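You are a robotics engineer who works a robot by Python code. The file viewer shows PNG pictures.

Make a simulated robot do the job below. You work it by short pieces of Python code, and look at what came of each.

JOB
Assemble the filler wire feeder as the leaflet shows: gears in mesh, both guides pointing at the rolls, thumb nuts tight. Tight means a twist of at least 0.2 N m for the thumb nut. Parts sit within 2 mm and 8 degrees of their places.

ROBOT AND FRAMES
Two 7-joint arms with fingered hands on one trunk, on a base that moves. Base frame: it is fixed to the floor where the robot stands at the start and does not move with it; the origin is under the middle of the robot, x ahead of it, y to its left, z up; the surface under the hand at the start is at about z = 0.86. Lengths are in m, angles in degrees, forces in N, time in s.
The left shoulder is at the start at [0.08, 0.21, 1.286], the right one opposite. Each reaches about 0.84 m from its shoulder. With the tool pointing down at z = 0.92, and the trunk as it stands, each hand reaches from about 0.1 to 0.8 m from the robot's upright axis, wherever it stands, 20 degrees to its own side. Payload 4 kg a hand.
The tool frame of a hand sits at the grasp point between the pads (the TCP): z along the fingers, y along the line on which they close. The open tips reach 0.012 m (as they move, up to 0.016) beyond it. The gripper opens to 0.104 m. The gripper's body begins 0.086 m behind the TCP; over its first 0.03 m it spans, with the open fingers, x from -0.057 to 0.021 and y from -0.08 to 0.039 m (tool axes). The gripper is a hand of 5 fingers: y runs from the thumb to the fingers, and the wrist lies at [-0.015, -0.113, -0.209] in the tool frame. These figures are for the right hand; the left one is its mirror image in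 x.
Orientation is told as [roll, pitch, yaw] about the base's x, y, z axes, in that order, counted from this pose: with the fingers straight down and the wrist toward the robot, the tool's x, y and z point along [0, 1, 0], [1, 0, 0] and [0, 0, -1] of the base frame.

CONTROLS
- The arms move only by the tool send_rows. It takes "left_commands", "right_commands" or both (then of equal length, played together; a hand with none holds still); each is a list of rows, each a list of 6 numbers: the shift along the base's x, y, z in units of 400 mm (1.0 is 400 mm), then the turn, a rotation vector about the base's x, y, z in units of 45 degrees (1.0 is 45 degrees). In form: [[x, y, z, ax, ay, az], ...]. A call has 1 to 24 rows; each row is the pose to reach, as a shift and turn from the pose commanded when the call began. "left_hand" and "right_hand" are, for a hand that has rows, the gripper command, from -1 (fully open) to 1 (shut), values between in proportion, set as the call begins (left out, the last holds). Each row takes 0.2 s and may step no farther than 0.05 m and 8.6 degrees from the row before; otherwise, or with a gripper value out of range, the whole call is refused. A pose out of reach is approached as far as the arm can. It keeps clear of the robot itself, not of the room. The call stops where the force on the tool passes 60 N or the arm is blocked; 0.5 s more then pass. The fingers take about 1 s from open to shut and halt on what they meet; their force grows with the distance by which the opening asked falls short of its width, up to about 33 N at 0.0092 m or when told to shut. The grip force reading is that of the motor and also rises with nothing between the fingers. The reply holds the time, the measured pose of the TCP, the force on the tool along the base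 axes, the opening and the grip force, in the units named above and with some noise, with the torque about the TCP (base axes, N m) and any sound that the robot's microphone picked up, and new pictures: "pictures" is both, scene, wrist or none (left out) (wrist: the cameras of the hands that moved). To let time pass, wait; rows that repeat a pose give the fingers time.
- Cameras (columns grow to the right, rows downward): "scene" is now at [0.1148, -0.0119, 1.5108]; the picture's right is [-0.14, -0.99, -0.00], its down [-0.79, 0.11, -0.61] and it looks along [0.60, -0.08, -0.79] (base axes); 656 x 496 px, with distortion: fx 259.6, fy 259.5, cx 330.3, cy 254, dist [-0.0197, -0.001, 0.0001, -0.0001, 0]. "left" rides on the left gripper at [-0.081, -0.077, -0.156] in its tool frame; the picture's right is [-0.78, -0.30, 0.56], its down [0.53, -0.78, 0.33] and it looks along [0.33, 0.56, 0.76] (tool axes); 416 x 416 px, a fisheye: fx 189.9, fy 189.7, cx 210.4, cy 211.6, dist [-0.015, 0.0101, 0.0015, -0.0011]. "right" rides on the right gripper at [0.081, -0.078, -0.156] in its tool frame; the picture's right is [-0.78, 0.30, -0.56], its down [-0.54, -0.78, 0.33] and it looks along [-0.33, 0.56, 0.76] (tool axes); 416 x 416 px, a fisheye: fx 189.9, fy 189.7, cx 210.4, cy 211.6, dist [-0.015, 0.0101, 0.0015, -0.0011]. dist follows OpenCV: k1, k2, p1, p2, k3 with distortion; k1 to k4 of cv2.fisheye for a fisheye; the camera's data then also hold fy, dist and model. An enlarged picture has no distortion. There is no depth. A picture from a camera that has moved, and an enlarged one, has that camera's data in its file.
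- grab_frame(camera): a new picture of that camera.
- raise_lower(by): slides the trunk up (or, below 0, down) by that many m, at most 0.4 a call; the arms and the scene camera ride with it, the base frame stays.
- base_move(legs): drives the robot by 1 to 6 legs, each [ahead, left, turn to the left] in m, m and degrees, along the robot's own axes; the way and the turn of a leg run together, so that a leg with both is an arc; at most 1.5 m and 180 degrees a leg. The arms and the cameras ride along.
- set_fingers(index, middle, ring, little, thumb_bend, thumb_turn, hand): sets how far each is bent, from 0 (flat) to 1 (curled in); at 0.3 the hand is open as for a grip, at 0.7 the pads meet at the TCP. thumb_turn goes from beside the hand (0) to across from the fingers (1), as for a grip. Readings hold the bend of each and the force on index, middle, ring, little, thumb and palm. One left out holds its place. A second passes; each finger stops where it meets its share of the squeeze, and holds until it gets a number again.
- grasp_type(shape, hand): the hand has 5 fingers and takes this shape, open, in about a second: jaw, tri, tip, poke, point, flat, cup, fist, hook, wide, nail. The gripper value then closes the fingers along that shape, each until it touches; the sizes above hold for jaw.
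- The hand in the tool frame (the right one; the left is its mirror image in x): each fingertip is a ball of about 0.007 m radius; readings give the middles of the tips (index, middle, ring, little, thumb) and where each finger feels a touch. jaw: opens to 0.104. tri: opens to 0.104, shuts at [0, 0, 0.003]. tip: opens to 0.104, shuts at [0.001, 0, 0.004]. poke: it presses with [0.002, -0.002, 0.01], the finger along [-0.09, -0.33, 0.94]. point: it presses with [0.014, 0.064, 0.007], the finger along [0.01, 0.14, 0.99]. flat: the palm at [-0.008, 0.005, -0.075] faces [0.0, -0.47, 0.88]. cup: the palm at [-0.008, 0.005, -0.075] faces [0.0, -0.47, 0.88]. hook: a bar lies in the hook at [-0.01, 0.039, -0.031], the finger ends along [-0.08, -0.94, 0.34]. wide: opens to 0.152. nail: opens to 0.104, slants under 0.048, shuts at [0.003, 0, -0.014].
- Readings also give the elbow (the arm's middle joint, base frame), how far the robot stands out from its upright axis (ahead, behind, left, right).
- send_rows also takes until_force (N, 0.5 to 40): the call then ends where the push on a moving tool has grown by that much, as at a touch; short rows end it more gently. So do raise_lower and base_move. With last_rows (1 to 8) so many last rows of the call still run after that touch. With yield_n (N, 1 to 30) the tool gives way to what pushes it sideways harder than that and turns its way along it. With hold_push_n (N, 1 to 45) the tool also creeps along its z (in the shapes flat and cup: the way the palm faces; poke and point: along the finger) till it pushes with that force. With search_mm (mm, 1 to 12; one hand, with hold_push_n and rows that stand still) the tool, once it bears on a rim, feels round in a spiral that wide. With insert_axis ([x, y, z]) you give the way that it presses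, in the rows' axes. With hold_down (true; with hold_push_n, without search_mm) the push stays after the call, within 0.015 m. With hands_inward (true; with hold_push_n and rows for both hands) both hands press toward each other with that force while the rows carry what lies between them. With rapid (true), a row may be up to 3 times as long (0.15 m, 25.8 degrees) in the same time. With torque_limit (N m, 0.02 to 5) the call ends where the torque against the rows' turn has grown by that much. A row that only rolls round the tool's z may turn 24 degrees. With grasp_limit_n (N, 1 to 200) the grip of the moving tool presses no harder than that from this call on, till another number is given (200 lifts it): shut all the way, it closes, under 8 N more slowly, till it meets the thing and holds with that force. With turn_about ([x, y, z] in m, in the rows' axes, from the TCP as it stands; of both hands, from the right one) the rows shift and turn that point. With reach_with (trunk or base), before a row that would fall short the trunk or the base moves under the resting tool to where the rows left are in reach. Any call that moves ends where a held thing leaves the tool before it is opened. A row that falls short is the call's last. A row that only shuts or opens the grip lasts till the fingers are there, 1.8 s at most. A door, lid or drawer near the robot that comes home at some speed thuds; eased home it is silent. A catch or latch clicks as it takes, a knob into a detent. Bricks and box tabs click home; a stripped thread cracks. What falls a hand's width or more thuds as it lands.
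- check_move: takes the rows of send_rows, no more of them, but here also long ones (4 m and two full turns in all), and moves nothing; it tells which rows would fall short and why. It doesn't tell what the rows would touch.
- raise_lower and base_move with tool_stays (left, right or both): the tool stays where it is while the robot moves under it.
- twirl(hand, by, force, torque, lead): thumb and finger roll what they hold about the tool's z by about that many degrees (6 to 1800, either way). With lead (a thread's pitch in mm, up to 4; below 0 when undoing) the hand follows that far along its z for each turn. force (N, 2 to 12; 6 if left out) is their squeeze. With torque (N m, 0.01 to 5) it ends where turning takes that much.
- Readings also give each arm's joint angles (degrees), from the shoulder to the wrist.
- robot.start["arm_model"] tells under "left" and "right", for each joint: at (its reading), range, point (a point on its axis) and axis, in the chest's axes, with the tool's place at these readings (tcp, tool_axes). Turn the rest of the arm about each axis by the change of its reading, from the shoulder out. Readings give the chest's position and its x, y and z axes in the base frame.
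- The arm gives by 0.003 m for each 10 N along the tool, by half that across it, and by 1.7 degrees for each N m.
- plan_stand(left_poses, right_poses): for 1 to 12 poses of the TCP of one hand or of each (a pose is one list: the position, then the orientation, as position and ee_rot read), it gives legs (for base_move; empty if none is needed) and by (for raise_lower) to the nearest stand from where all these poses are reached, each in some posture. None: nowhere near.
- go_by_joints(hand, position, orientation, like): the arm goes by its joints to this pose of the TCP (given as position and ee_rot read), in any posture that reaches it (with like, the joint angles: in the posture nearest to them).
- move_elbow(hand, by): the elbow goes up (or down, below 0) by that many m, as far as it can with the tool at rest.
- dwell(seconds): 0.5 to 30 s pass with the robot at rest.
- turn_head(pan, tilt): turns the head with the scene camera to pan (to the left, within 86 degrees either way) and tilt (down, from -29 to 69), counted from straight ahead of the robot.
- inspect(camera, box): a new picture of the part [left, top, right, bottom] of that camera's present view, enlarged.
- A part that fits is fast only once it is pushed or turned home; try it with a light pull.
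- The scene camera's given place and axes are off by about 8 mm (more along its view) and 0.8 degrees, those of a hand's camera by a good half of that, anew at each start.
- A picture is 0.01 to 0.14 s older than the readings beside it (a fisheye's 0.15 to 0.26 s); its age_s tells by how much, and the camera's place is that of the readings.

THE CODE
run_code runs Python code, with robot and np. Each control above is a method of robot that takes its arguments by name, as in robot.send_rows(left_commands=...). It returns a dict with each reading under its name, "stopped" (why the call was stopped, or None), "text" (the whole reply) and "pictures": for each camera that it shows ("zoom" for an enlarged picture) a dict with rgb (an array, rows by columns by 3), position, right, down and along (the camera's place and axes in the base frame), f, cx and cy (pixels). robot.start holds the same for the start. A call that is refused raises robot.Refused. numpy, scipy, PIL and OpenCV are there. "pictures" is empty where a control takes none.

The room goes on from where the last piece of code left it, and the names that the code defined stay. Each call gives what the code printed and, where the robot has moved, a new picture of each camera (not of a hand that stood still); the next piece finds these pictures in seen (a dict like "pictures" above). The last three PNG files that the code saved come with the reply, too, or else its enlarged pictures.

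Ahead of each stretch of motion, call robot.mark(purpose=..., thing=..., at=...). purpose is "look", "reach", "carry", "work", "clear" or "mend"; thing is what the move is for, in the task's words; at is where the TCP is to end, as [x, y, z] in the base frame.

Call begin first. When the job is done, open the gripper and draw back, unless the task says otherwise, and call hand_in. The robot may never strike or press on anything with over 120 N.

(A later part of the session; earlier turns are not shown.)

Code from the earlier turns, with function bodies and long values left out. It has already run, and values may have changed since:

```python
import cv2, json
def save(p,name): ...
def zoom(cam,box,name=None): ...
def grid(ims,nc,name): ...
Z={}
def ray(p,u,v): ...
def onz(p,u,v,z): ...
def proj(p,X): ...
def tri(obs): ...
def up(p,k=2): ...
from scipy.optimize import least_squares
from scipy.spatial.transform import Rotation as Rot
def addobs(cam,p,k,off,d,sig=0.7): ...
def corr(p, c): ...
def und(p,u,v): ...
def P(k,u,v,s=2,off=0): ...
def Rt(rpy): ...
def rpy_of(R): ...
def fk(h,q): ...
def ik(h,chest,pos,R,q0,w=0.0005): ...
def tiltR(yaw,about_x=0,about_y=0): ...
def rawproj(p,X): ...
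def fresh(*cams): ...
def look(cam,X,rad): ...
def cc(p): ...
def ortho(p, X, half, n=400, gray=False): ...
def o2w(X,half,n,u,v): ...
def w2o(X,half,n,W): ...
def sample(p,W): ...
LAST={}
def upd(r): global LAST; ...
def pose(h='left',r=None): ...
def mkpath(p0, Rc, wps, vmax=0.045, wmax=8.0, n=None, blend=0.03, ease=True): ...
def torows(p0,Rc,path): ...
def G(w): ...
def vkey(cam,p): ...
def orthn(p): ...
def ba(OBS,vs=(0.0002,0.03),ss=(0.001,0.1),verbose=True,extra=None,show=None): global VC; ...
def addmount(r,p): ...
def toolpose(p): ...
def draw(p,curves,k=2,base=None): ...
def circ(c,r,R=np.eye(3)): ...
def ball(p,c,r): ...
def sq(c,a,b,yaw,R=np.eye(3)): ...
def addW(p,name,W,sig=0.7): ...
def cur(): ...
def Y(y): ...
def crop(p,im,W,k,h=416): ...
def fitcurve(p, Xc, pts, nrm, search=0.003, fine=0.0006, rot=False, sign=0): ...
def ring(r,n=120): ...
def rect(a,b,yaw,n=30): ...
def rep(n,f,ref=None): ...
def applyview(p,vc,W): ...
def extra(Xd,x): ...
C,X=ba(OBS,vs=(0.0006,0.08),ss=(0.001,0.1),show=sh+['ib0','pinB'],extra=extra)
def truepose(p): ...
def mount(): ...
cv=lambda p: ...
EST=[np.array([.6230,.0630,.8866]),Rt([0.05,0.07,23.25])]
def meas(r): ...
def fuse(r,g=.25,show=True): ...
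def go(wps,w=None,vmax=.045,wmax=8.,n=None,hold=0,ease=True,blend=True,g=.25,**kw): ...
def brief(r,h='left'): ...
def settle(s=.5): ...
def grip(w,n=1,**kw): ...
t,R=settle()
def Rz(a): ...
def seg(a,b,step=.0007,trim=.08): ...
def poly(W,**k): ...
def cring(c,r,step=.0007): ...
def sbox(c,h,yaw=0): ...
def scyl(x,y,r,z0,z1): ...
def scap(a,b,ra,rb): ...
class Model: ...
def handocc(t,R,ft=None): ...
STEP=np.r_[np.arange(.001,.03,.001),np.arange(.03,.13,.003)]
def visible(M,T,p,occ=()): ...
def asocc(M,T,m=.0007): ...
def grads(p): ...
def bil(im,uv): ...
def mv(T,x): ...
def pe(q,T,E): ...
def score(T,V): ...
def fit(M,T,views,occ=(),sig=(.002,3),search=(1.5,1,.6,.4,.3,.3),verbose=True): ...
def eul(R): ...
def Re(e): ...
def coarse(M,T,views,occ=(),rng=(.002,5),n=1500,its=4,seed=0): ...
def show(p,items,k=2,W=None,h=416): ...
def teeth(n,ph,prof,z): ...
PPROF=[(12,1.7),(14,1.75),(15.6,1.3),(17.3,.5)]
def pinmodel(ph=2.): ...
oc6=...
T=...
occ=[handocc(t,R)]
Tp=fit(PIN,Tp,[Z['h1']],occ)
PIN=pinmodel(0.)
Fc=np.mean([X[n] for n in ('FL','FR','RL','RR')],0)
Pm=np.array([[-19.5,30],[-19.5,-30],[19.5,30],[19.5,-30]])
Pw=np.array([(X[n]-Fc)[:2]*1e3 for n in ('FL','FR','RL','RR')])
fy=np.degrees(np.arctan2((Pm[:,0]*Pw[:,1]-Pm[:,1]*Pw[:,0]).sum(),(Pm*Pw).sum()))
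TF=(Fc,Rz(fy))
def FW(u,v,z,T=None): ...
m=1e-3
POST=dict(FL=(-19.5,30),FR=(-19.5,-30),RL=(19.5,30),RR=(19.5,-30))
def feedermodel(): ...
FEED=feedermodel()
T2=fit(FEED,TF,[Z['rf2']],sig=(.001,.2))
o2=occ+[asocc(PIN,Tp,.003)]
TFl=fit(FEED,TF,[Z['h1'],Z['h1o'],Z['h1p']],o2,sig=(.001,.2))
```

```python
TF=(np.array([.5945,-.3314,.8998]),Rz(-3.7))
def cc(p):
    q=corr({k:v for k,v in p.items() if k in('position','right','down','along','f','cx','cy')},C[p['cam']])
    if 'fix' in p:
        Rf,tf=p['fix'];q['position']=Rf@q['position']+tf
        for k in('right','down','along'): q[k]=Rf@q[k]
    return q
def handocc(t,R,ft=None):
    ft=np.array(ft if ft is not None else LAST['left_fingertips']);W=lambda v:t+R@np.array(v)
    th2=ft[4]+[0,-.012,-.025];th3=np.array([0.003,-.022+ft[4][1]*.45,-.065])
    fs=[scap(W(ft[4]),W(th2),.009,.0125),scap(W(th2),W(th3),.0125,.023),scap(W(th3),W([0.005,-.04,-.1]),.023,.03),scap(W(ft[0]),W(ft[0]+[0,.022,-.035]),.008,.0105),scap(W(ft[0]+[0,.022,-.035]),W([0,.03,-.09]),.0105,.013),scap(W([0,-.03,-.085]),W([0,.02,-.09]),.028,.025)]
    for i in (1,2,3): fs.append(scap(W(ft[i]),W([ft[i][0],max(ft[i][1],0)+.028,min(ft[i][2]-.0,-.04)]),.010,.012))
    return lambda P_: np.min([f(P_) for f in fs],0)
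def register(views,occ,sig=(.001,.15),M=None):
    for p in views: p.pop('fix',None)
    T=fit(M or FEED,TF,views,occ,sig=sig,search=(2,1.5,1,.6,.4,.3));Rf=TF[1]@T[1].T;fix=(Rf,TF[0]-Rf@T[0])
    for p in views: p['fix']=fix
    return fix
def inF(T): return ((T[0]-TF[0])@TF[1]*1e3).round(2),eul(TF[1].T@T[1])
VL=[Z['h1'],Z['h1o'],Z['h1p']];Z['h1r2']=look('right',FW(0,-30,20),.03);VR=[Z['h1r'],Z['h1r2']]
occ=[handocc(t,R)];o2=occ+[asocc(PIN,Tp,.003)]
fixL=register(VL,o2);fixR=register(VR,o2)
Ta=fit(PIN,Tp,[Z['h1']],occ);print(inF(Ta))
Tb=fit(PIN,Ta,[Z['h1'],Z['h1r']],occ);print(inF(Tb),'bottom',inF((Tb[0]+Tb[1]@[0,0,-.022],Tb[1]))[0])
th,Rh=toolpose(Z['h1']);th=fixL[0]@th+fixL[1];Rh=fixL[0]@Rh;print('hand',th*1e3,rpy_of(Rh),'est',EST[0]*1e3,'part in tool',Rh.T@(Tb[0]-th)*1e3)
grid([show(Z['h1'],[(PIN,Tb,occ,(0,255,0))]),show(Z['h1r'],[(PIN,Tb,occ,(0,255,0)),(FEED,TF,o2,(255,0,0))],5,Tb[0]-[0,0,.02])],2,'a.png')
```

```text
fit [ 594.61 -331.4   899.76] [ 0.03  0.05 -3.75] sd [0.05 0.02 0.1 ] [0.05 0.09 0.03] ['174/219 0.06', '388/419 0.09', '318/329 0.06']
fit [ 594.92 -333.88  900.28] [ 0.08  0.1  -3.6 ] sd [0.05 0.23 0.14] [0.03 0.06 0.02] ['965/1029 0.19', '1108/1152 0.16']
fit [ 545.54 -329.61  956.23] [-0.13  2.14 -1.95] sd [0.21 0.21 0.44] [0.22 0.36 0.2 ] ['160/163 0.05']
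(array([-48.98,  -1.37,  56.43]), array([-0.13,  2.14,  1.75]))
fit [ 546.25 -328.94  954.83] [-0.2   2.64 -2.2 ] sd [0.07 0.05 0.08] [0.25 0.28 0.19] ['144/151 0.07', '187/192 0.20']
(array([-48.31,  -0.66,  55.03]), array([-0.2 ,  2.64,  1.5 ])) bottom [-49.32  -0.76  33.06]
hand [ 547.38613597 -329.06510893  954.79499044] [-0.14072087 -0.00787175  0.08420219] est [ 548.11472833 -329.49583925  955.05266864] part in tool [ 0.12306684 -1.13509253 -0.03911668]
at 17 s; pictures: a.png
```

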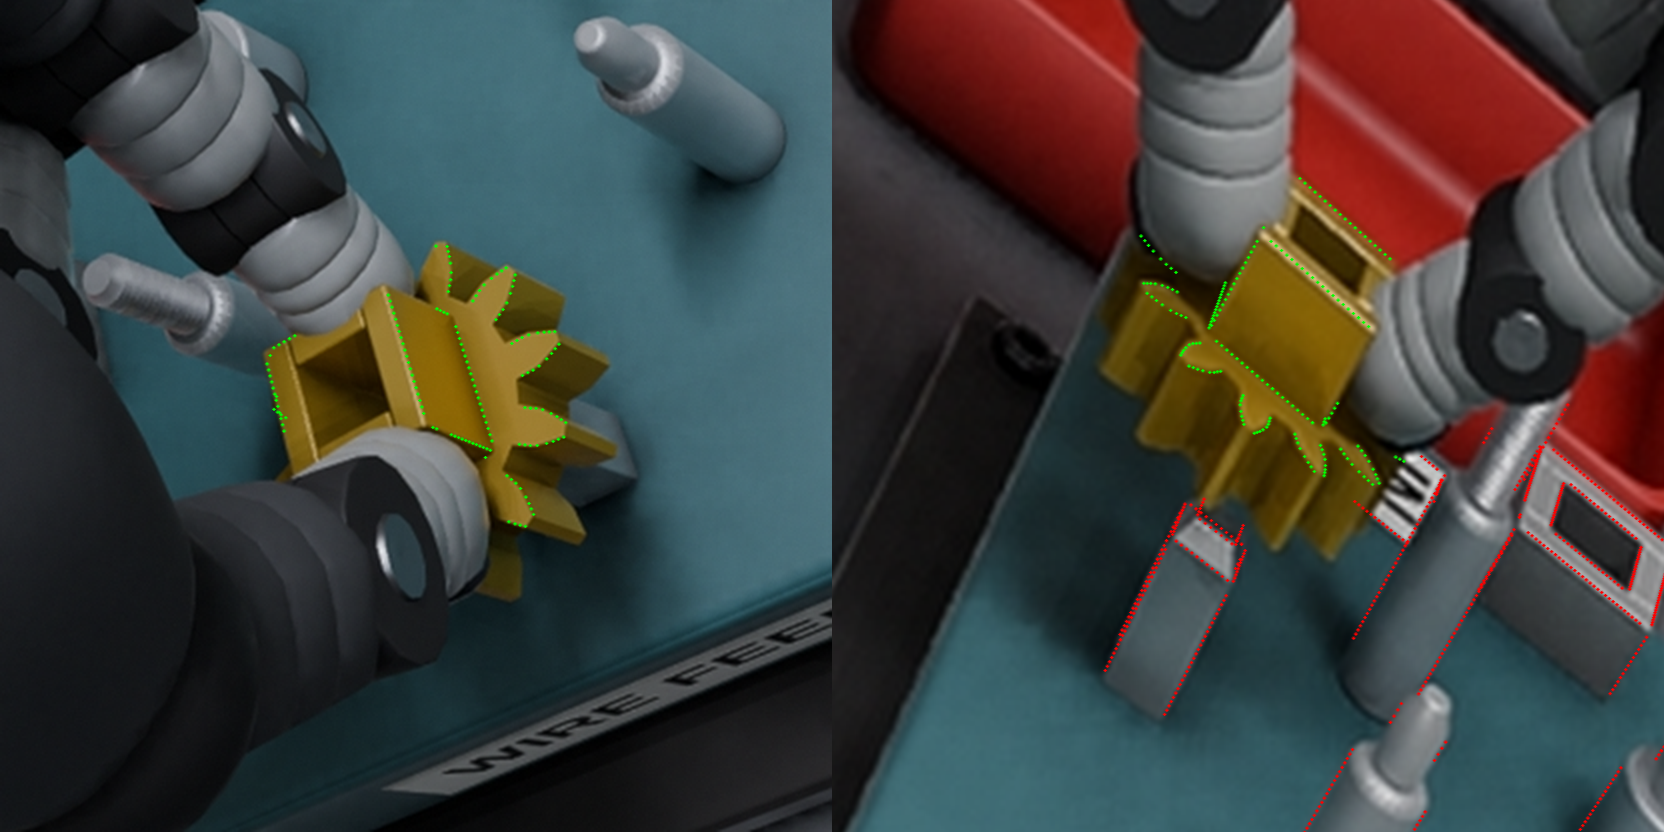

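```python
def holdrel(Tpart):
    global REL
    REL=(EST[1].T@(Tpart[0]-EST[0]),EST[1].T@Tpart[1])
def partnow(): return (EST[0]+EST[1]@REL[0],EST[1]@REL[1])
def handfor(u,v,z,yaw=0,tilt=(0,0)):
    Rp=TF[1]@Re([tilt[0],tilt[1],0])@Rz(yaw);Rh=Rp@REL[1].T;return (FW(u,v,z)-Rh@REL[0],Rh)
holdrel(Tb)
go([handfor(-46,0,51),handfor(-46,0,47),handfor(-46,0,22.3)],vmax=.0035,wmax=1.5,until_force=4)
t,R=settle();print(inF(partnow()))
def views(W,rad=.025,extra=True):
    global VL,VR,PL,PR
    PL=look('left',W,rad);PR=look('right',W,.03)
    VL=[PL,look('left',FW(-12,-74,6),.03),look('left',FW(0,-30,25),.035)];VR=[PR,look('right',FW(-8,-60,10),.03)]
views(FW(-46,0,15));occ=[handocc(t,R)];o2=occ+[asocc(PIN,partnow(),.003)]
fixL=register(VL,o2);fixR=register(VR,o2)
Tb=fit(PIN,partnow(),[PL,PR],occ);print(inF(Tb))
grid([show(PL,[(PIN,Tb,occ,(0,255,0))]),show(PR,[(PIN,Tb,occ,(0,255,0))],5,Tb[0]-[0,0,.01])],2,'a.png')
```

```text
t 20.2 stop None pos [0.551, -0.3298, 0.9232] rot [0.3, -2.8, -1.3] F [-1.8, 0.9, 0.7] T [0.02, 0.0, -0.01] w 0.009 ff [11.1, 0.1, 11.1] q [-41, 19, -10, 94, -26, -85, 46] cz 1.286
   | left_touch: [[-0.002, 0.0054, 0.0036], -, -, -, [-0.0012, -0.0105, 0.0024]]
   est [ 550.43 -329.03  922.4 ] [ 0.06 -2.64 -1.39] cam-est [ 0.7 -0.5  0. ] read-est [ 0.6 -0.8  0.8] rot [ 0.18 -0.1   0.11]
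   F mean [0.35, 1.87, -0.47] T [0.02, 0.0, -0.01]
   est [ 550.59 -329.19  922.51] [ 0.1  -2.67 -1.37] cam-est [ 0.5 -0.4 -0.1] read-est [ 0.4 -0.7  0.7] rot [ 0.13 -0.07  0.07]
(array([-45.71,  -0.27,  22.48]), array([ 0.08, -0.04,  0.04]))
fit [ 595.64 -332.09  899.78] [-0.02 -0.09 -3.84] sd [0.05 0.02 0.11] [0.06 0.11 0.03] ['64/66 0.05', '355/383 0.09', '268/280 0.05']
fit [ 594.81 -334.34  900.38] [ 0.1   0.15 -3.57] sd [0.07 0.29 0.19] [0.04 0.07 0.02] ['711/751 0.18', '738/760 0.15']
fit [ 548.6  -328.81  922.45] [ 1.51 -0.83 -3.45] sd [0.07 0.05 0.07] [0.22 0.35 0.21] ['133/138 0.06', '171/171 0.12']
(array([-45.97,  -0.38,  22.65]), array([ 1.51, -0.83,  0.25]))
at 21 s; pictures: scene, left, a.png
```

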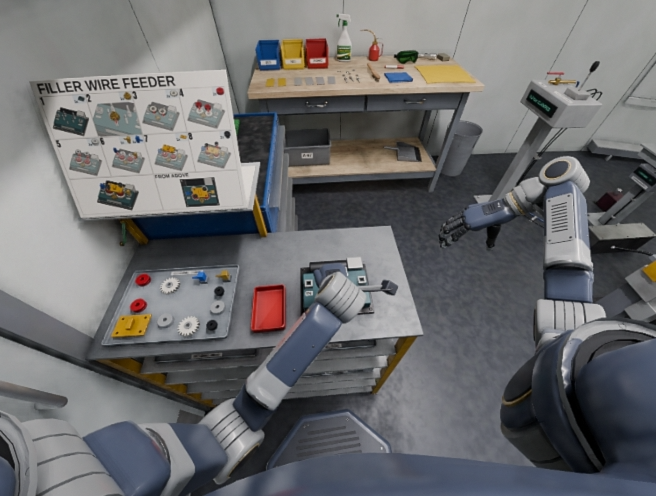

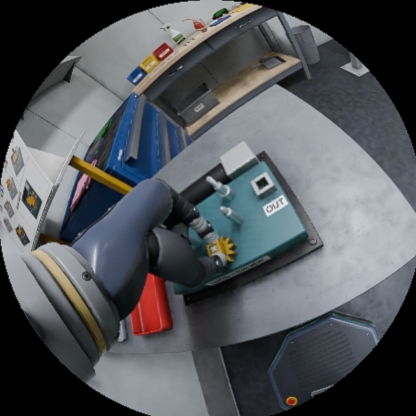

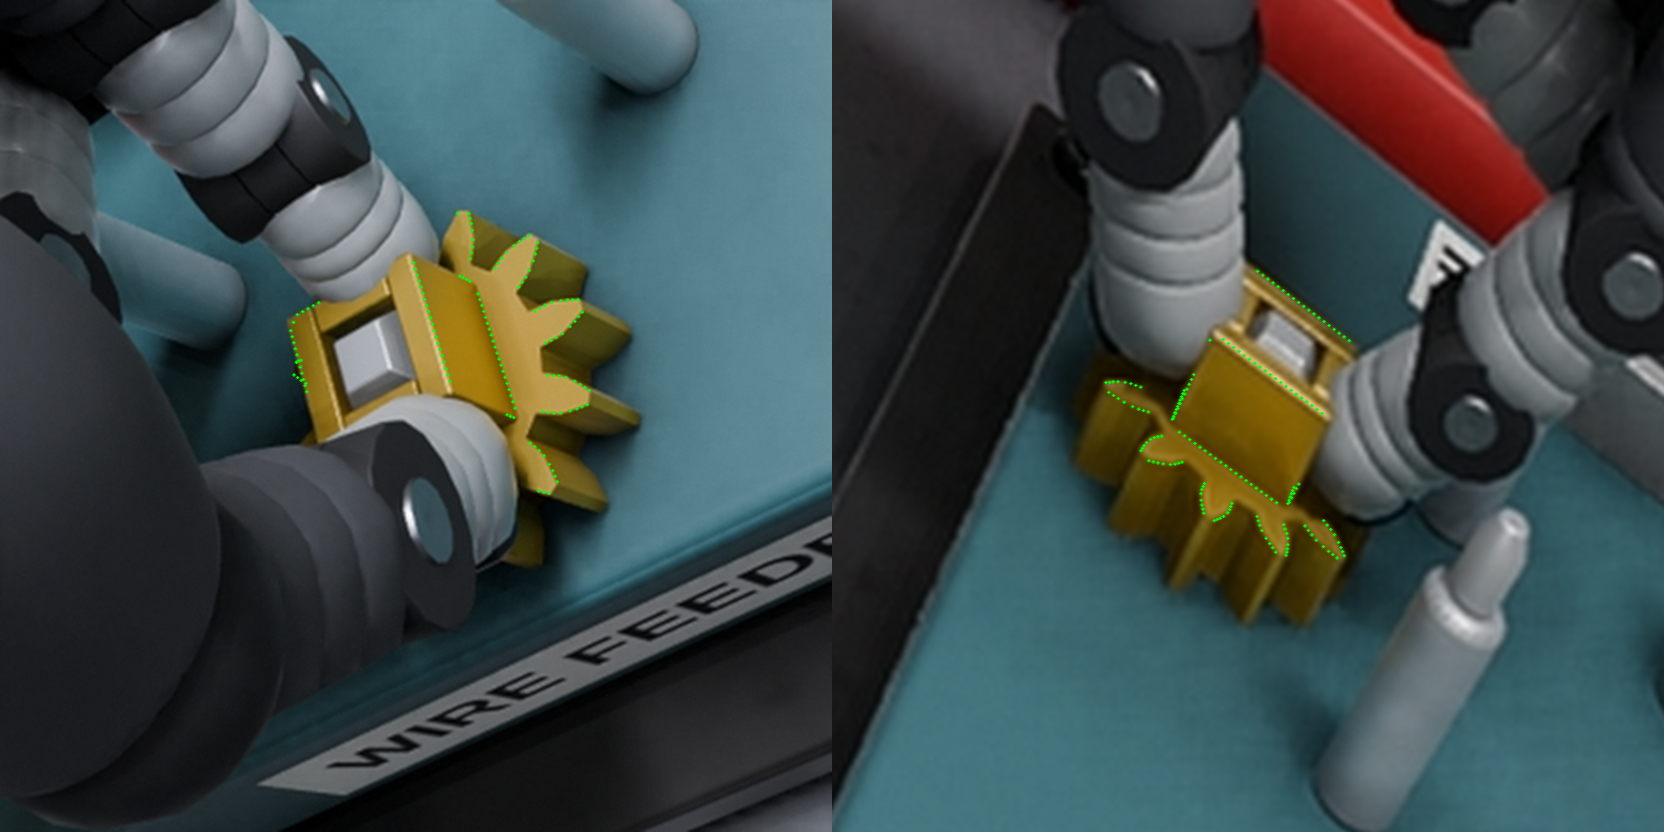

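```python
GPROF=[(22.1,1.85),(24,1.7),(25.7,1.25),(27.1,.55)]
def gearmodel():
    E=[cring([0,0,0],.0053),cring([0,0,0],.0099)]+teeth(20,0,GPROF,-.004)
    return Model(E,[scyl(0,0,.0097,-.004,0),scyl(0,0,.0219,-.014,-.004)])
GEAR=gearmodel()
def fitgear(p,c,occ=()):
    V=[(q,cc(q),None) for q in p];best=(-1,)
    for a in np.arange(0,18,1.):
        T=(c,Rz(a));s=score(T,[(q,qq,visible(GEAR,T,q,occ)) for q,qq,_ in V])
        if s>best[0]: best=(s,T)
    return fit(GEAR,best[1],p,occ,sig=([.002,.002,.0003],[.1,.1,5]))
Tg2=fitgear([Z['l3']],X['gear2']);Tg1=fitgear([Z['l2']],X['gear1'])
q=look('right',t+[0,0,.03],.045);q['fix']=fixR
cv=[(np.array([t+R@[x,y,z] for y in (-.03,.05)]),(255,255,0)) for x in (.009,) for z in (-.03,-.035,-.04)]+[(np.array([t+R@[.009,y,z] for z in (-.025,-.06)]),(0,255,255)) for y in (0,.02,.04)]
grid([show(Z['l3'],[(GEAR,Tg2,(),(255,0,0))],3,X['gear2'],300),crop(q,draw(q,cv,3),t+[0,0,.03],3,300),ortho(Z['l3'],X['gear2']-[0,0,.005],.05,600)],3,'a.png')
```

```text
fit [536.79  70.09 877.68] [ 0.   -0.01 14.  ] sd [0.13 0.06 0.3 ] [0.1  0.1  0.12] ['230/415 0.29']
fit [672.75 148.49 877.61] [-0.02  0.   10.04] sd [0.23 0.08 0.3 ] [0.1  0.1  0.13] ['255/415 0.30']
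at 21 s; pictures: a.png
```

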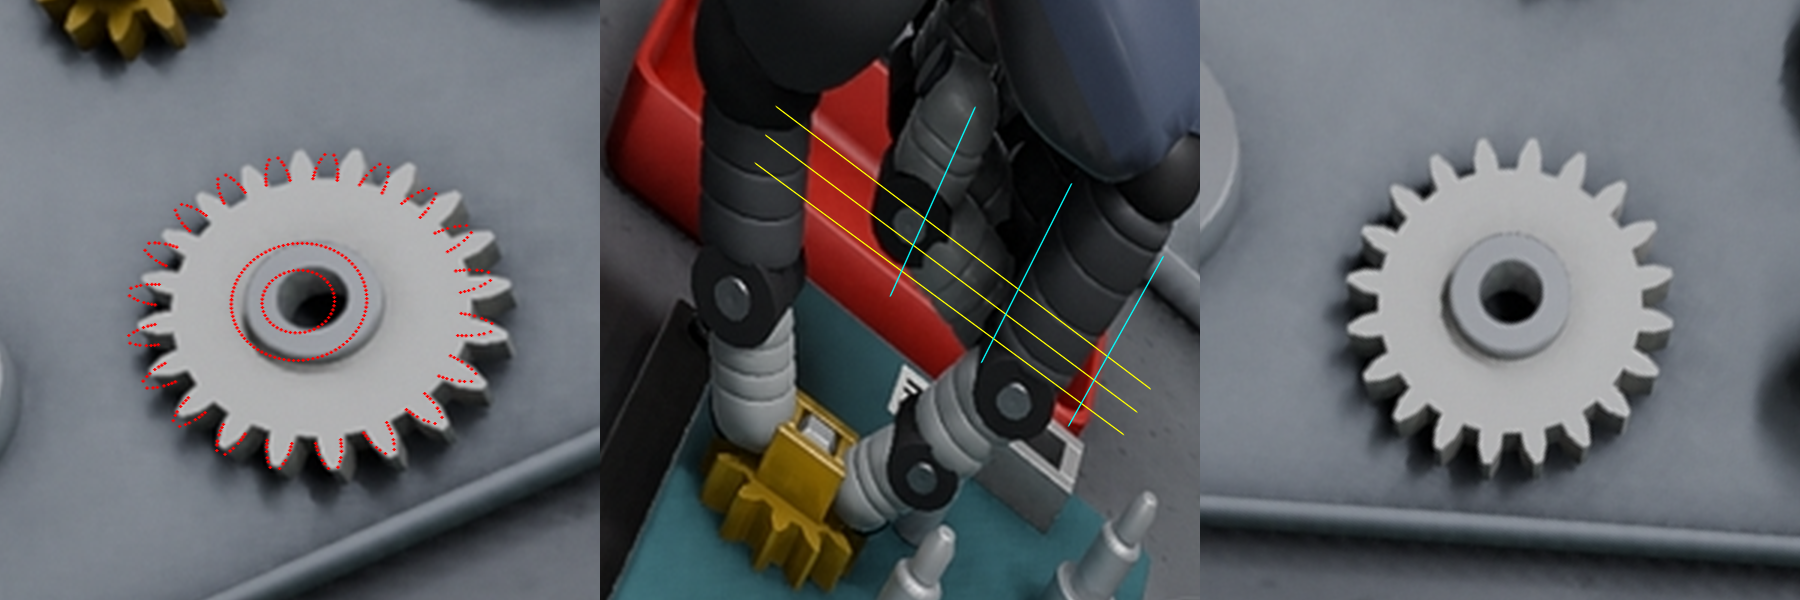

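```python
def go(wps,w=None,vmax=.045,wmax=8.,n=None,hold=0,pre=0,ease=True,blend=True,g=.25,first=None,**kw):
    p0,Rc=EST[0].copy(),EST[1].copy()
    path=[(p0,Rc)]*pre+list(first or [])
    s0=path[-1] if path else (p0,Rc)
    path+=mkpath(s0[0],s0[1],wps,vmax=vmax,wmax=wmax,n=n,ease=ease,blend=blend);path+=[path[-1]]*hold
    if w is not None: kw['left_hand']=G(w)
    k=0
    while k<len(path):
        sg=path[k:k+24];r=upd(robot.send_rows(left_commands=torows(p0,Rc,sg),**kw));k+=24
        p0,Rc=sg[-1];EST[0],EST[1]=p0.copy(),Rc
        if r['stopped']: break
    brief(r);fuse(r,g)
    return r
def rise(*dz): return [(EST[0]+[0,0,d],EST[1].copy()) for d in dz]
robot.mark(purpose='clear',thing='pinion',at=list(EST[0]+[0,0,.03]))
go([(EST[0]+[0,0,.032],EST[1])],w=.03,pre=2,vmax=.02,ease=False)
Hh=X['gear2']+[0,0,.014]
robot.mark(purpose='reach',thing='first gear',at=list(X['gear2']-[0,0,.003]))
go([(EST[0]+[0,.01,.03],Y(-5)),([.535,.02,.97],Y(-60)),(Hh+[0,0,.025],Y(-71)),(Hh,Y(-71))],w=.064,vmax=.045)
t,R=settle();occ=[handocc(t,R)]
PL=look('left',X['gear2'],.04)
def fitgear(p,c,occ=(),a0=9.,ra=6):
    T=coarse(GEAR,(c,Rz(a0)),p,occ,rng=([.0015,.0015,.0001],[.01,.01,ra]))
    return fit(GEAR,T,p,occ,sig=([.002,.002,.0005],[.15,.15,5]))
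Tg=fitgear([PL],X['gear2'],occ,10,3);print('cam tool',toolpose(PL)[0]*1e3)
PS=look('scene',FW(-30,0,10),.04)
grid([show(PL,[(GEAR,Tg,occ,(255,0,0))]),crop(PS,up(PS,2),FW(-30,0,10),2)],2,'a.png')
```

```text
t 22.8 stop None pos [0.5518, -0.3325, 0.9547] rot [0.2, -2.8, -1.4] F [0.2, -0.7, 1.0] T [0.01, -0.03, 0.04] w 0.0312 ff [0.0, 0.1, 0.0] q [-41, 22, -10, 96, -26, -90, 43] cz 1.286
   est [ 550.71 -329.32  954.58] [ 0.14 -2.69 -1.35] cam-est [-0.3 -0.7  1. ] read-est [ 1.1 -3.2  0.1] rot [ 0.02 -0.1   0.01]
t 25.8 stop None pos [0.5358, 0.0701, 0.8905] rot [-0.3, 0.0, -71.1] F [0.1, -0.4, 0.8] T [-0.01, 0.0, 0.06] w 0.0625 ff [0.0, 0.1, 0.0] q [39, 24, -4, 81, 40, -112, -94] cz 1.2875
   est [536.69  69.79 891.65] [  0.   0. -71.] cam-est [-1.  -0.2 -0.9] read-est [-0.9  0.3 -1.2] rot [-0.08  0.29 -0.07]
   F mean [0.16, -0.14, 0.16] T [0.01, 0.01, -0.01]
   est [536.46  69.8  891.39] [ -0.08   0.01 -71.02] cam-est [0.5 3.3 0.5] read-est [-0.3  0.2 -0.6] rot [-0.02  0.07  0.05]
fit [537.26  70.83 879.85] [-0.03 -0.06  9.92] sd [0.16 0.08 0.27] [0.11 0.11 0.05] ['357/395 0.09']
cam tool [536.92346645  73.07809112 891.93203964]
at 26 s; pictures: scene, left, a.png
```

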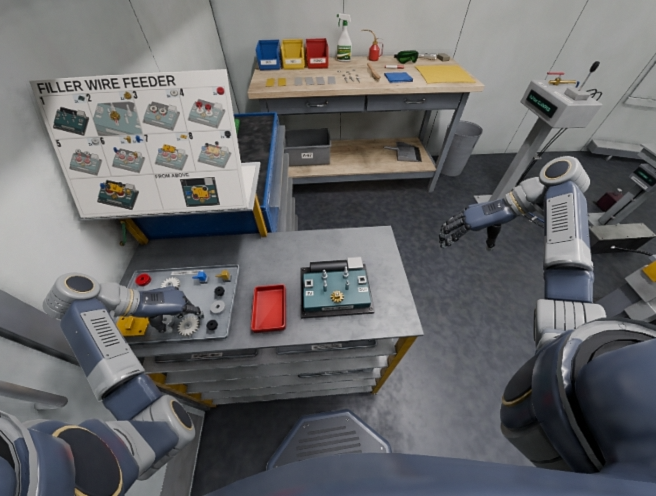

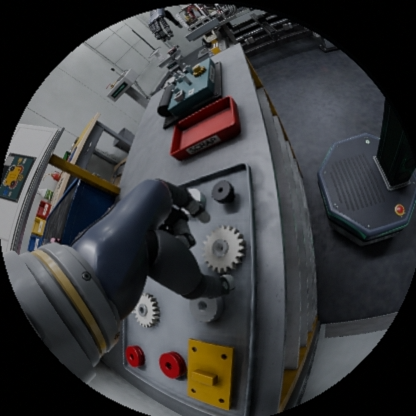

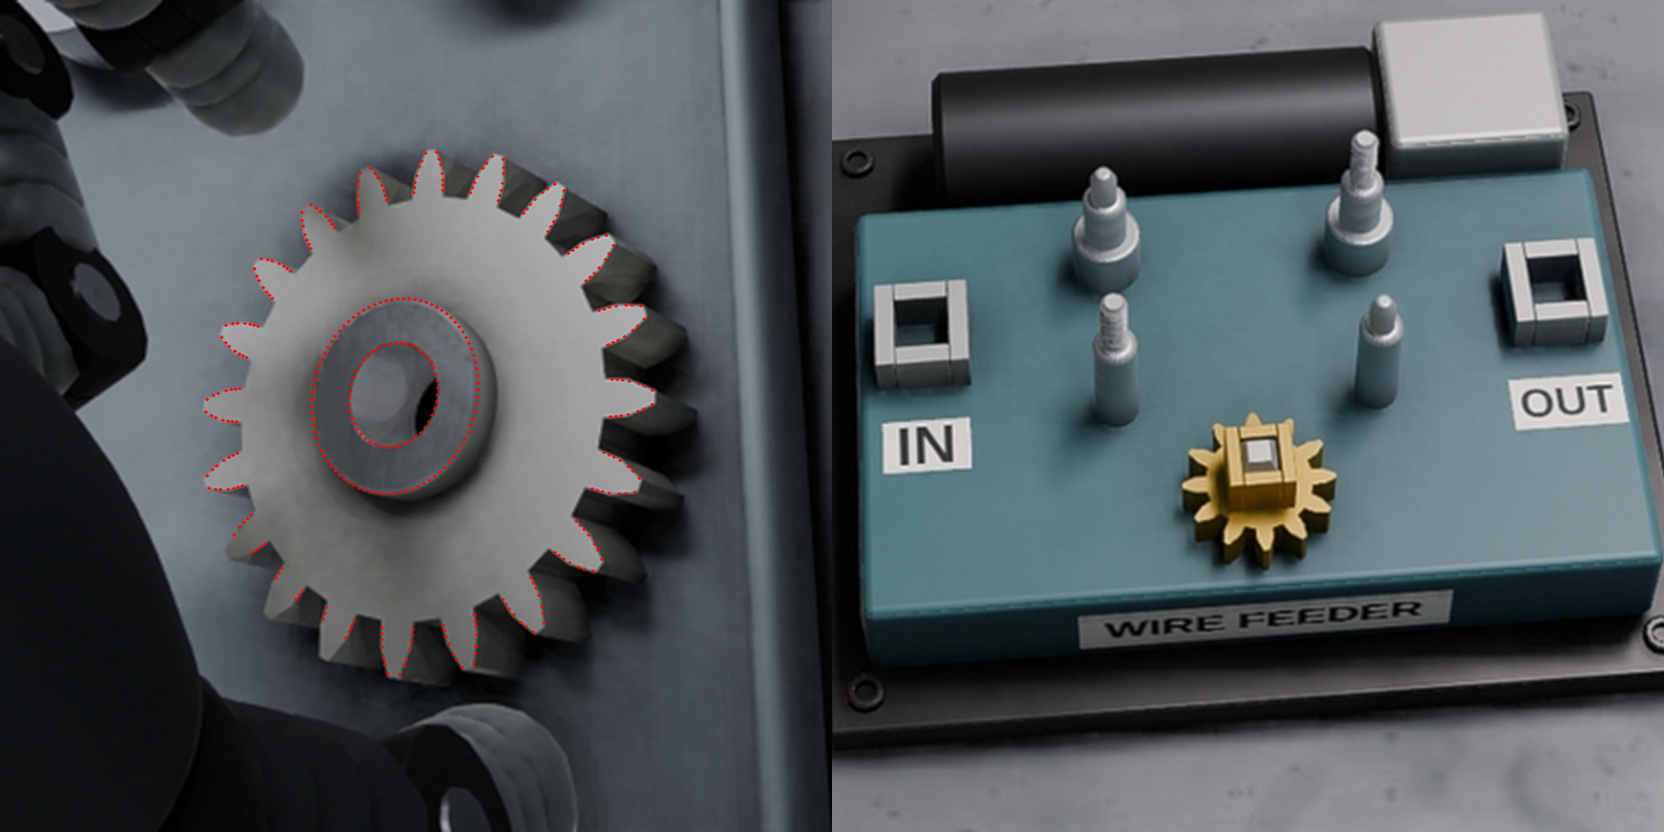

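```python
_look=look
def look(cam,W,rad):
    p=_look(cam,W,rad)
    if cam=='left':
        a,Ra=toolpose(p);Rf=EST[1]@Ra.T;p['fix']=(Rf,EST[0]-Rf@a)
    return p
def register(views,occ,sig=(.001,.15),M=None):
    f0=views[0].get('fix',(np.eye(3),np.zeros(3)))
    for p in views: p['fix']=f0
    T=fit(M or FEED,TF,views,occ,sig=sig,search=(2,1.5,1,.6,.4,.3));Rf=TF[1]@T[1].T;tf=TF[0]-Rf@T[0];fix=(Rf@f0[0],Rf@f0[1]+tf)
    for p in views: p['fix']=fix
    return Rf,tf
GPROF=[(22.3,1.85),(24.2,1.72),(25.9,1.25),(27.35,.55)]
def gearmodel():
    E=[cring([0,0,0],.00537),cring([0,0,0],.01)]+teeth(20,0,GPROF,-.004)
    return Model(E,[scyl(0,0,.0097,-.004,0),scyl(0,0,.0219,-.014,-.004)])
GEAR=gearmodel()
PL=look('left',X['gear2'],.04)
Tg=fitgear([PL],X['gear2'],occ,10,3);Tg=fit(GEAR,(np.r_[Tg[0][:2],.8777],Rz(eul(Tg[1])[2])),[PL],occ,sig=([.002,.002,.00005],[.1,.1,3]))
yaw=eul(Tg[1])[2]+9-90;print(yaw,LAST['left_fingertips'])
c=Tg[0]
go([(np.r_[c[:2],.884],Y(yaw)),(np.r_[c[:2],.8735],Y(yaw))],vmax=.003,until_force=2)
t,R=settle();occ=[handocc(t,R)]
PL=look('left',c,.04);PR=look('right',c,.03)
Tg2=fit(GEAR,Tg,[PL],occ,sig=([.002,.002,.00005],[.1,.1,3]));print('in tool',R.T@(Tg2[0]-t)*1e3)
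grid([show(PL,[(GEAR,Tg2,occ,(255,0,0))]),crop(PR,up(PR,4),c,4)],2,'a.png')
```

```text
fit [537.1   67.87 878.86] [0.01 0.02 9.83] sd [0.14 0.07 0.25] [0.1  0.1  0.05] ['384/417 0.08']
fit [537.75  67.54 877.72] [-0.04 -0.06  9.85] sd [0.04 0.02 0.05] [0.08 0.08 0.05] ['382/417 0.09']
-71.15 [[-0.0014, 0.0395, 0.0045], [0.0086, -0.0043, -0.0464], [0.0256, -0.0073, -0.0561], [0.0364, -0.0078, -0.0623], [-0.0003, -0.0407, 0.0027]]
t 28.6 stop stopped in row 8 (left hand): the force on the tool changed by as much as was asked; the commanded pose now lies on the row's line, as far along as the tool got pos [0.5369, 0.0661, 0.8759] rot [-0.3, -0.1, -71.0] F [-1.5, -0.2, 1.9] T [-0.05, -0.03, -0.07] w 0.0629 ff [1.2, 0.0, 0.0] q [39, 23, -4, 79, 40, -109, -95] cz 1.2875
   | left_touch: [[-0.003, 0.0428, 0.0114], -, -, -, -]
   | stopped in row 8 (left hand): the force on the tool changed by as much as was asked; the commanded pose now lies on the row's line, as far along as the tool got
   est [537.75  67.54 873.5 ] [  0.     0.   -71.15] cam-est [0.6 0.7 1.5] read-est [-0.9 -1.4  2.4] rot [-0.23  0.27  0.18]
   F mean [-0.7, -0.08, 1.26] T [-0.05, -0.01, -0.02]
   est [537.87  67.18 874.69] [  0.     0.   -71.15] cam-est [0.7 1.1 0.3] read-est [-0.9 -1.1  1.2] rot [-0.2   0.22  0.18]
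fit [537.06  67.88 877.73] [-0.02 -0.04  9.83] sd [0.04 0.03 0.05] [0.08 0.08 0.05] ['337/359 0.09']
in tool [-0.52079204 -0.92073651 -2.85147318]
at 29 s; pictures: scene, left, a.png
```

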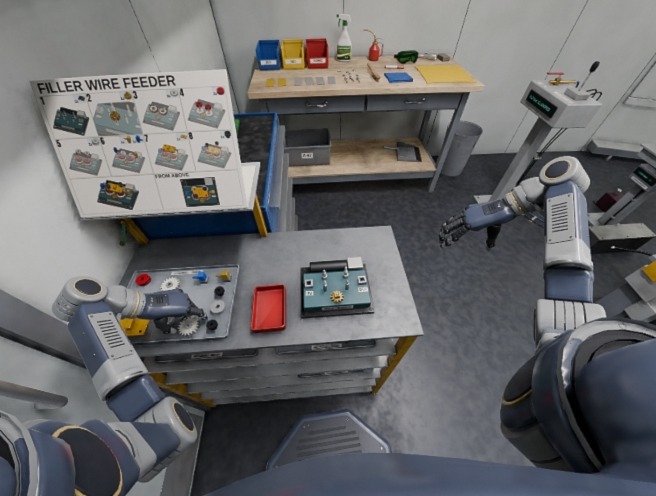

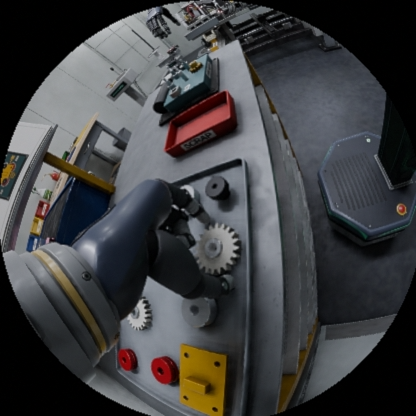

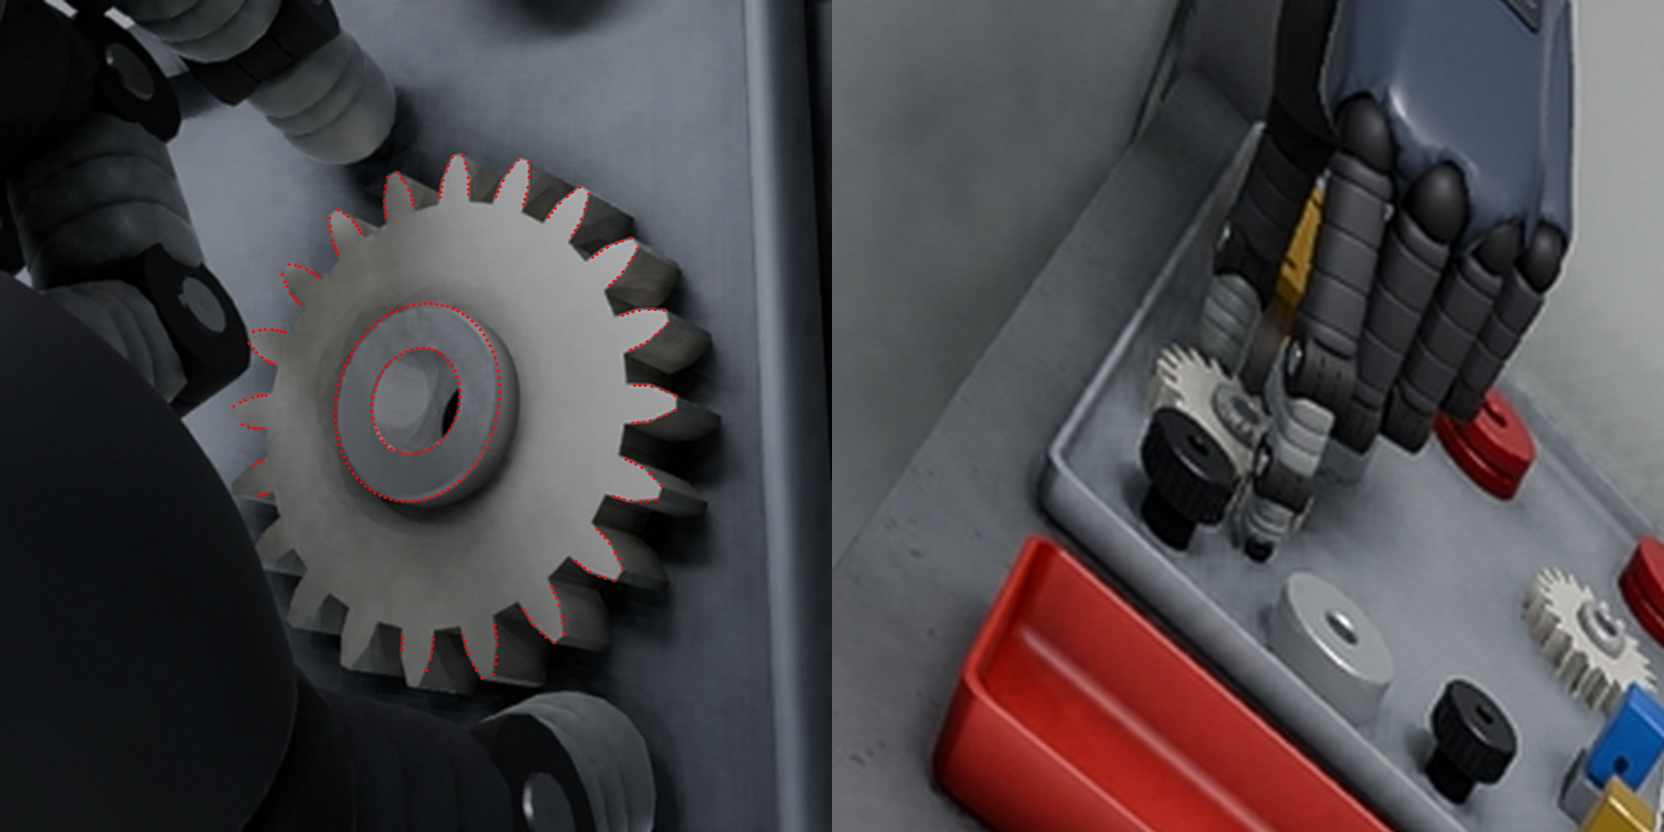

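```python
go([(EST[0]+[0,0,.0006],EST[1])],w=0,n=1,hold=3,grasp_limit_n=9)
t,R=EST;occ=[handocc(t,R)];fresh('right');print(LAST['left_fingertips'])
PL=look('left',c,.04);PR=look('right',c,.03)
Tg2=fit(GEAR,Tg2,[PL],occ,sig=([.002,.002,.0003],[2,2,3]));print('in tool',R.T@(Tg2[0]-t)*1e3)
grid([show(PL,[(GEAR,Tg2,occ,(255,0,0))])],1,'a.png')
```

```text
t 30.8 stop None pos [0.5383, 0.0678, 0.8763] rot [-0.2, 0.0, -71.0] F [0.1, 0.3, 0.9] T [0.09, 0.03, 0.02] w 0.0459 ff [9.5, 0.0, 9.5] q [39, 23, -4, 79, 40, -109, -95] cz 1.2875
   | left_mean force: [-0.56, -0.26, 0.04]
   | left_touch: [[-0.0011, 0.0266, 0.0045], -, -, -, [-0.0003, -0.0279, 0.0031]]
   est [537.85  67.18 875.48] [ -0.07  -0.03 -71.1 ] cam-est [-0.7  0.9  0.8] read-est [0.5 0.6 0.8] rot [0.04 0.17 0.14]
[[0.0003, 0.0303, 0.0037], [0.0093, -0.0036, -0.055], [0.0251, -0.007, -0.0626], [0.0366, -0.008, -0.0676], [0.0002, -0.0324, 0.0033]]
fit [537.64  67.2  877.74] [-0.72  0.46  9.84] sd [0.14 0.07 0.21] [0.17 0.18 0.06] ['300/320 0.07']
in tool [-0.23049424  0.09330139 -2.05245486]
at 31 s; pictures: scene, left, a.png
```

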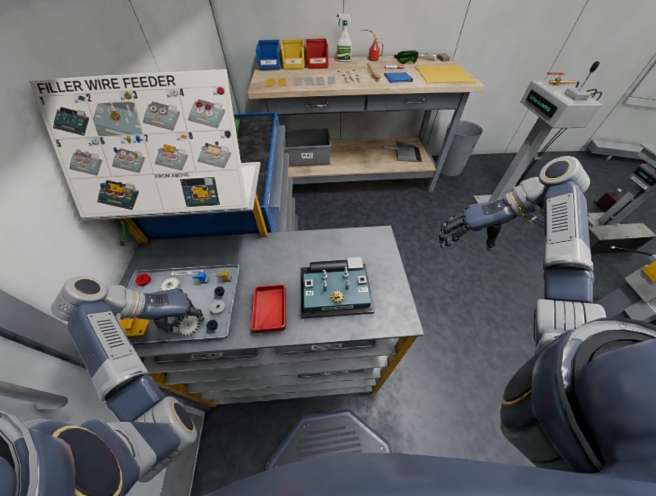

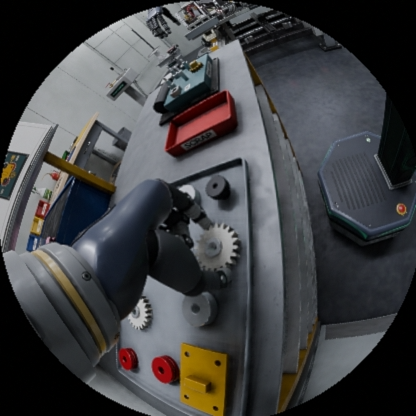

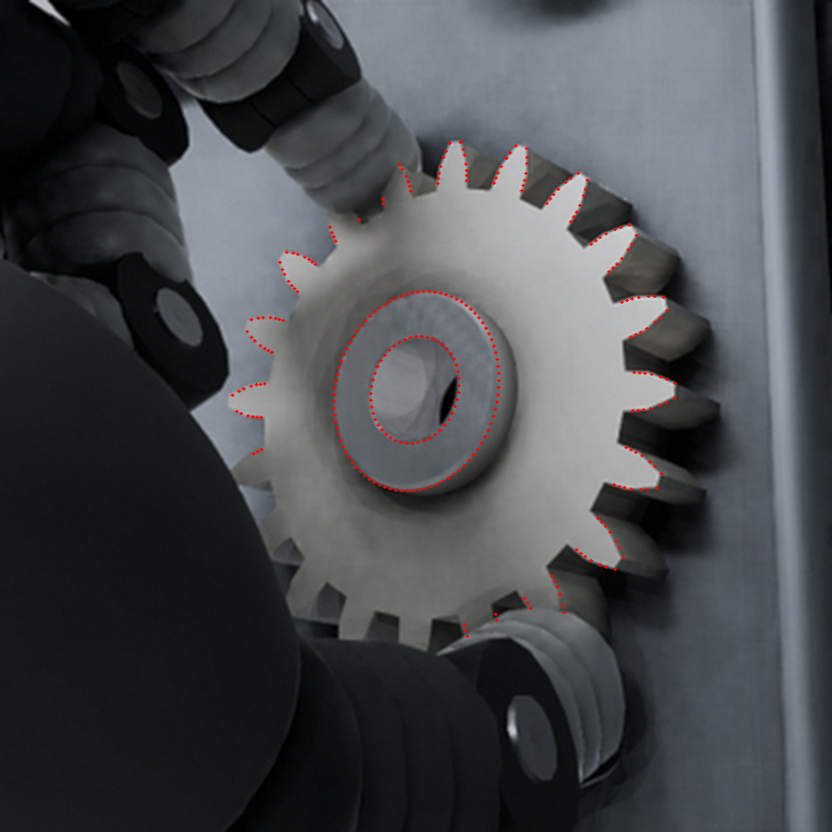

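```python
holdrel(Tg2)
YG=32.66;uv=POST['FL']
hp=handfor(*uv,66,YG);print(rpy_of(hp[1]))
robot.mark(purpose='carry',thing='first gear',at=list(handfor(*uv,19,YG)[0]))
p0=EST[0].copy()
go([(p0+[0,0,.045],EST[1]),([.545,.02,.965],Y(-68)),(hp[0]+[-.005,.03,.02],hp[1]),(hp[0]+[0,0,.012],hp[1]),hp],vmax=.04)
t,R=settle()
def measure(M,W=None,rad=.04,extraL=(),placed=(),sig=(.002,2),useR=True,co=False):
    global VL,VR,PL,PR,occ
    Tp=partnow();W=Tp[0] if W is None else W;t,R=EST
    PL=look('left',W,rad);PR=look('right',W,.03)
    occ=[handocc(t,R)]+[asocc(*a) for a in placed];o2=occ+[asocc(M,Tp,.003)]
    VL=[PL]+[look('left',FW(*a[:3]),a[3]) for a in extraL];VR=[PR,look('right',FW(-8,-60,10),.03)]
    Rf,tf=register(VL,o2);print('   left cam fix at part',((Rf@Tp[0]+tf-Tp[0])*1e3).round(2));register(VR,o2)
    T0=(Rf@Tp[0]+tf,Rf@Tp[1])
    if co: T0=coarse(M,T0,[PL],occ,rng=co)
    Ta=fit(M,T0,[PL],occ,sig=sig);print('left only',inF(Ta))
    Tb=fit(M,Ta,[PL,PR],occ,sig=sig) if useR else Ta;print('both',inF(Tb),'predicted',inF(Tp))
    grid([show(PL,[(M,Tb,occ,(0,255,0)),(FEED,TF,o2,(255,0,0))]),show(PR,[(M,Tb,occ,(0,255,0)),(FEED,TF,o2,(255,0,0))],4,W-[0,0,.01])],2,'a.png')
    return Tb
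TPIN=(FW(-46,0,22),TF[1]);
fresh('scene');PS=look('scene',FW(-30,0,10),.04)
Tb=measure(GEAR,extraL=[(-12,-74,6,.03),(-30,-15,15,.04),(-20,74,5,.03)],placed=[(PIN,TPIN)])
Tpn=fit(PIN,TPIN,VL[2:3],[occ[0],asocc(GEAR,Tb,.002)],sig=([.0005,.0005,.0003],[.3,.3,3]));print('pinion',inF(Tpn))
```

```text
[  0.4646488    0.63556993 -51.94673563]
t 33.8 stop None pos [0.5768, -0.2994, 0.9628] rot [0.8, 0.5, -51.9] F [0.0, -0.4, -0.1] T [-0.01, 0.02, 0.02] w 0.0453 ff [9.8, 0.0, 9.1] q [-5, 26, -27, 97, 22, -84, -14] cz 1.286
   | left_touch: [[0.0002, 0.0261, 0.0036], -, -, -, [-0.0003, -0.0268, 0.0039]]
   est [ 577.1  -299.96  963.75] [  0.46   0.64 -51.95] cam-est [-1.2  0.6  0.2] read-est [-0.3  0.6 -1. ] rot [ 0.13 -0.29  0.08]
   F mean [-0.15, 0.05, -0.61] T [0.0, 0.0, 0.02]
   est [ 576.92 -299.82  963.66] [  0.54   0.62 -51.93] cam-est [-0.7  0.3  0.4] read-est [ 0.2  0.3 -0.8] rot [ 0.09 -0.24  0.04]
fit [ 595.87 -331.68  900.96] [ 0.02  0.14 -3.76] sd [0.04 0.02 0.06] [0.04 0.08 0.02] ['64/64 0.06', '468/493 0.09', '248/269 0.08', '60/60 0.06']
   left cam fix at part [-1.55  0.3  -1.22]
fit [ 594.97 -333.97  900.13] [ 0.08  0.14 -3.59] sd [0.07 0.3  0.18] [0.03 0.06 0.02] ['639/670 0.19', '1027/1052 0.15']
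fit [ 575.63 -299.47  964.5 ] [ 0.14 -1.3  28.95] sd [0.25 0.03 0.35] [0.19 0.18 0.06] ['281/321 0.09']
left only (array([-20.9 ,  30.65,  64.7 ]), array([ 0.14, -1.3 , 32.65]))
fit [ 575.49 -299.49  964.49] [-0.1  -1.49 29.07] sd [0.03 0.02 0.04] [0.12 0.11 0.05] ['273/321 0.08', '342/348 0.19']
both (array([-21.03,  30.62,  64.69]), array([-0.1 , -1.49, 32.77])) predicted (array([-19.76,  30.2 ,  65.86]), array([-0.02, -0.14, 32.69]))
fit [ 548.4  -328.54  921.89] [-0.17 -0.24 -3.86] sd [0.1  0.05 0.24] [0.18 0.15 0.08] ['331/354 0.09']
pinion (array([-46.19,  -0.13,  22.09]), array([-0.17, -0.24, -0.16]))
at 34 s; pictures: scene, left, a.png
```

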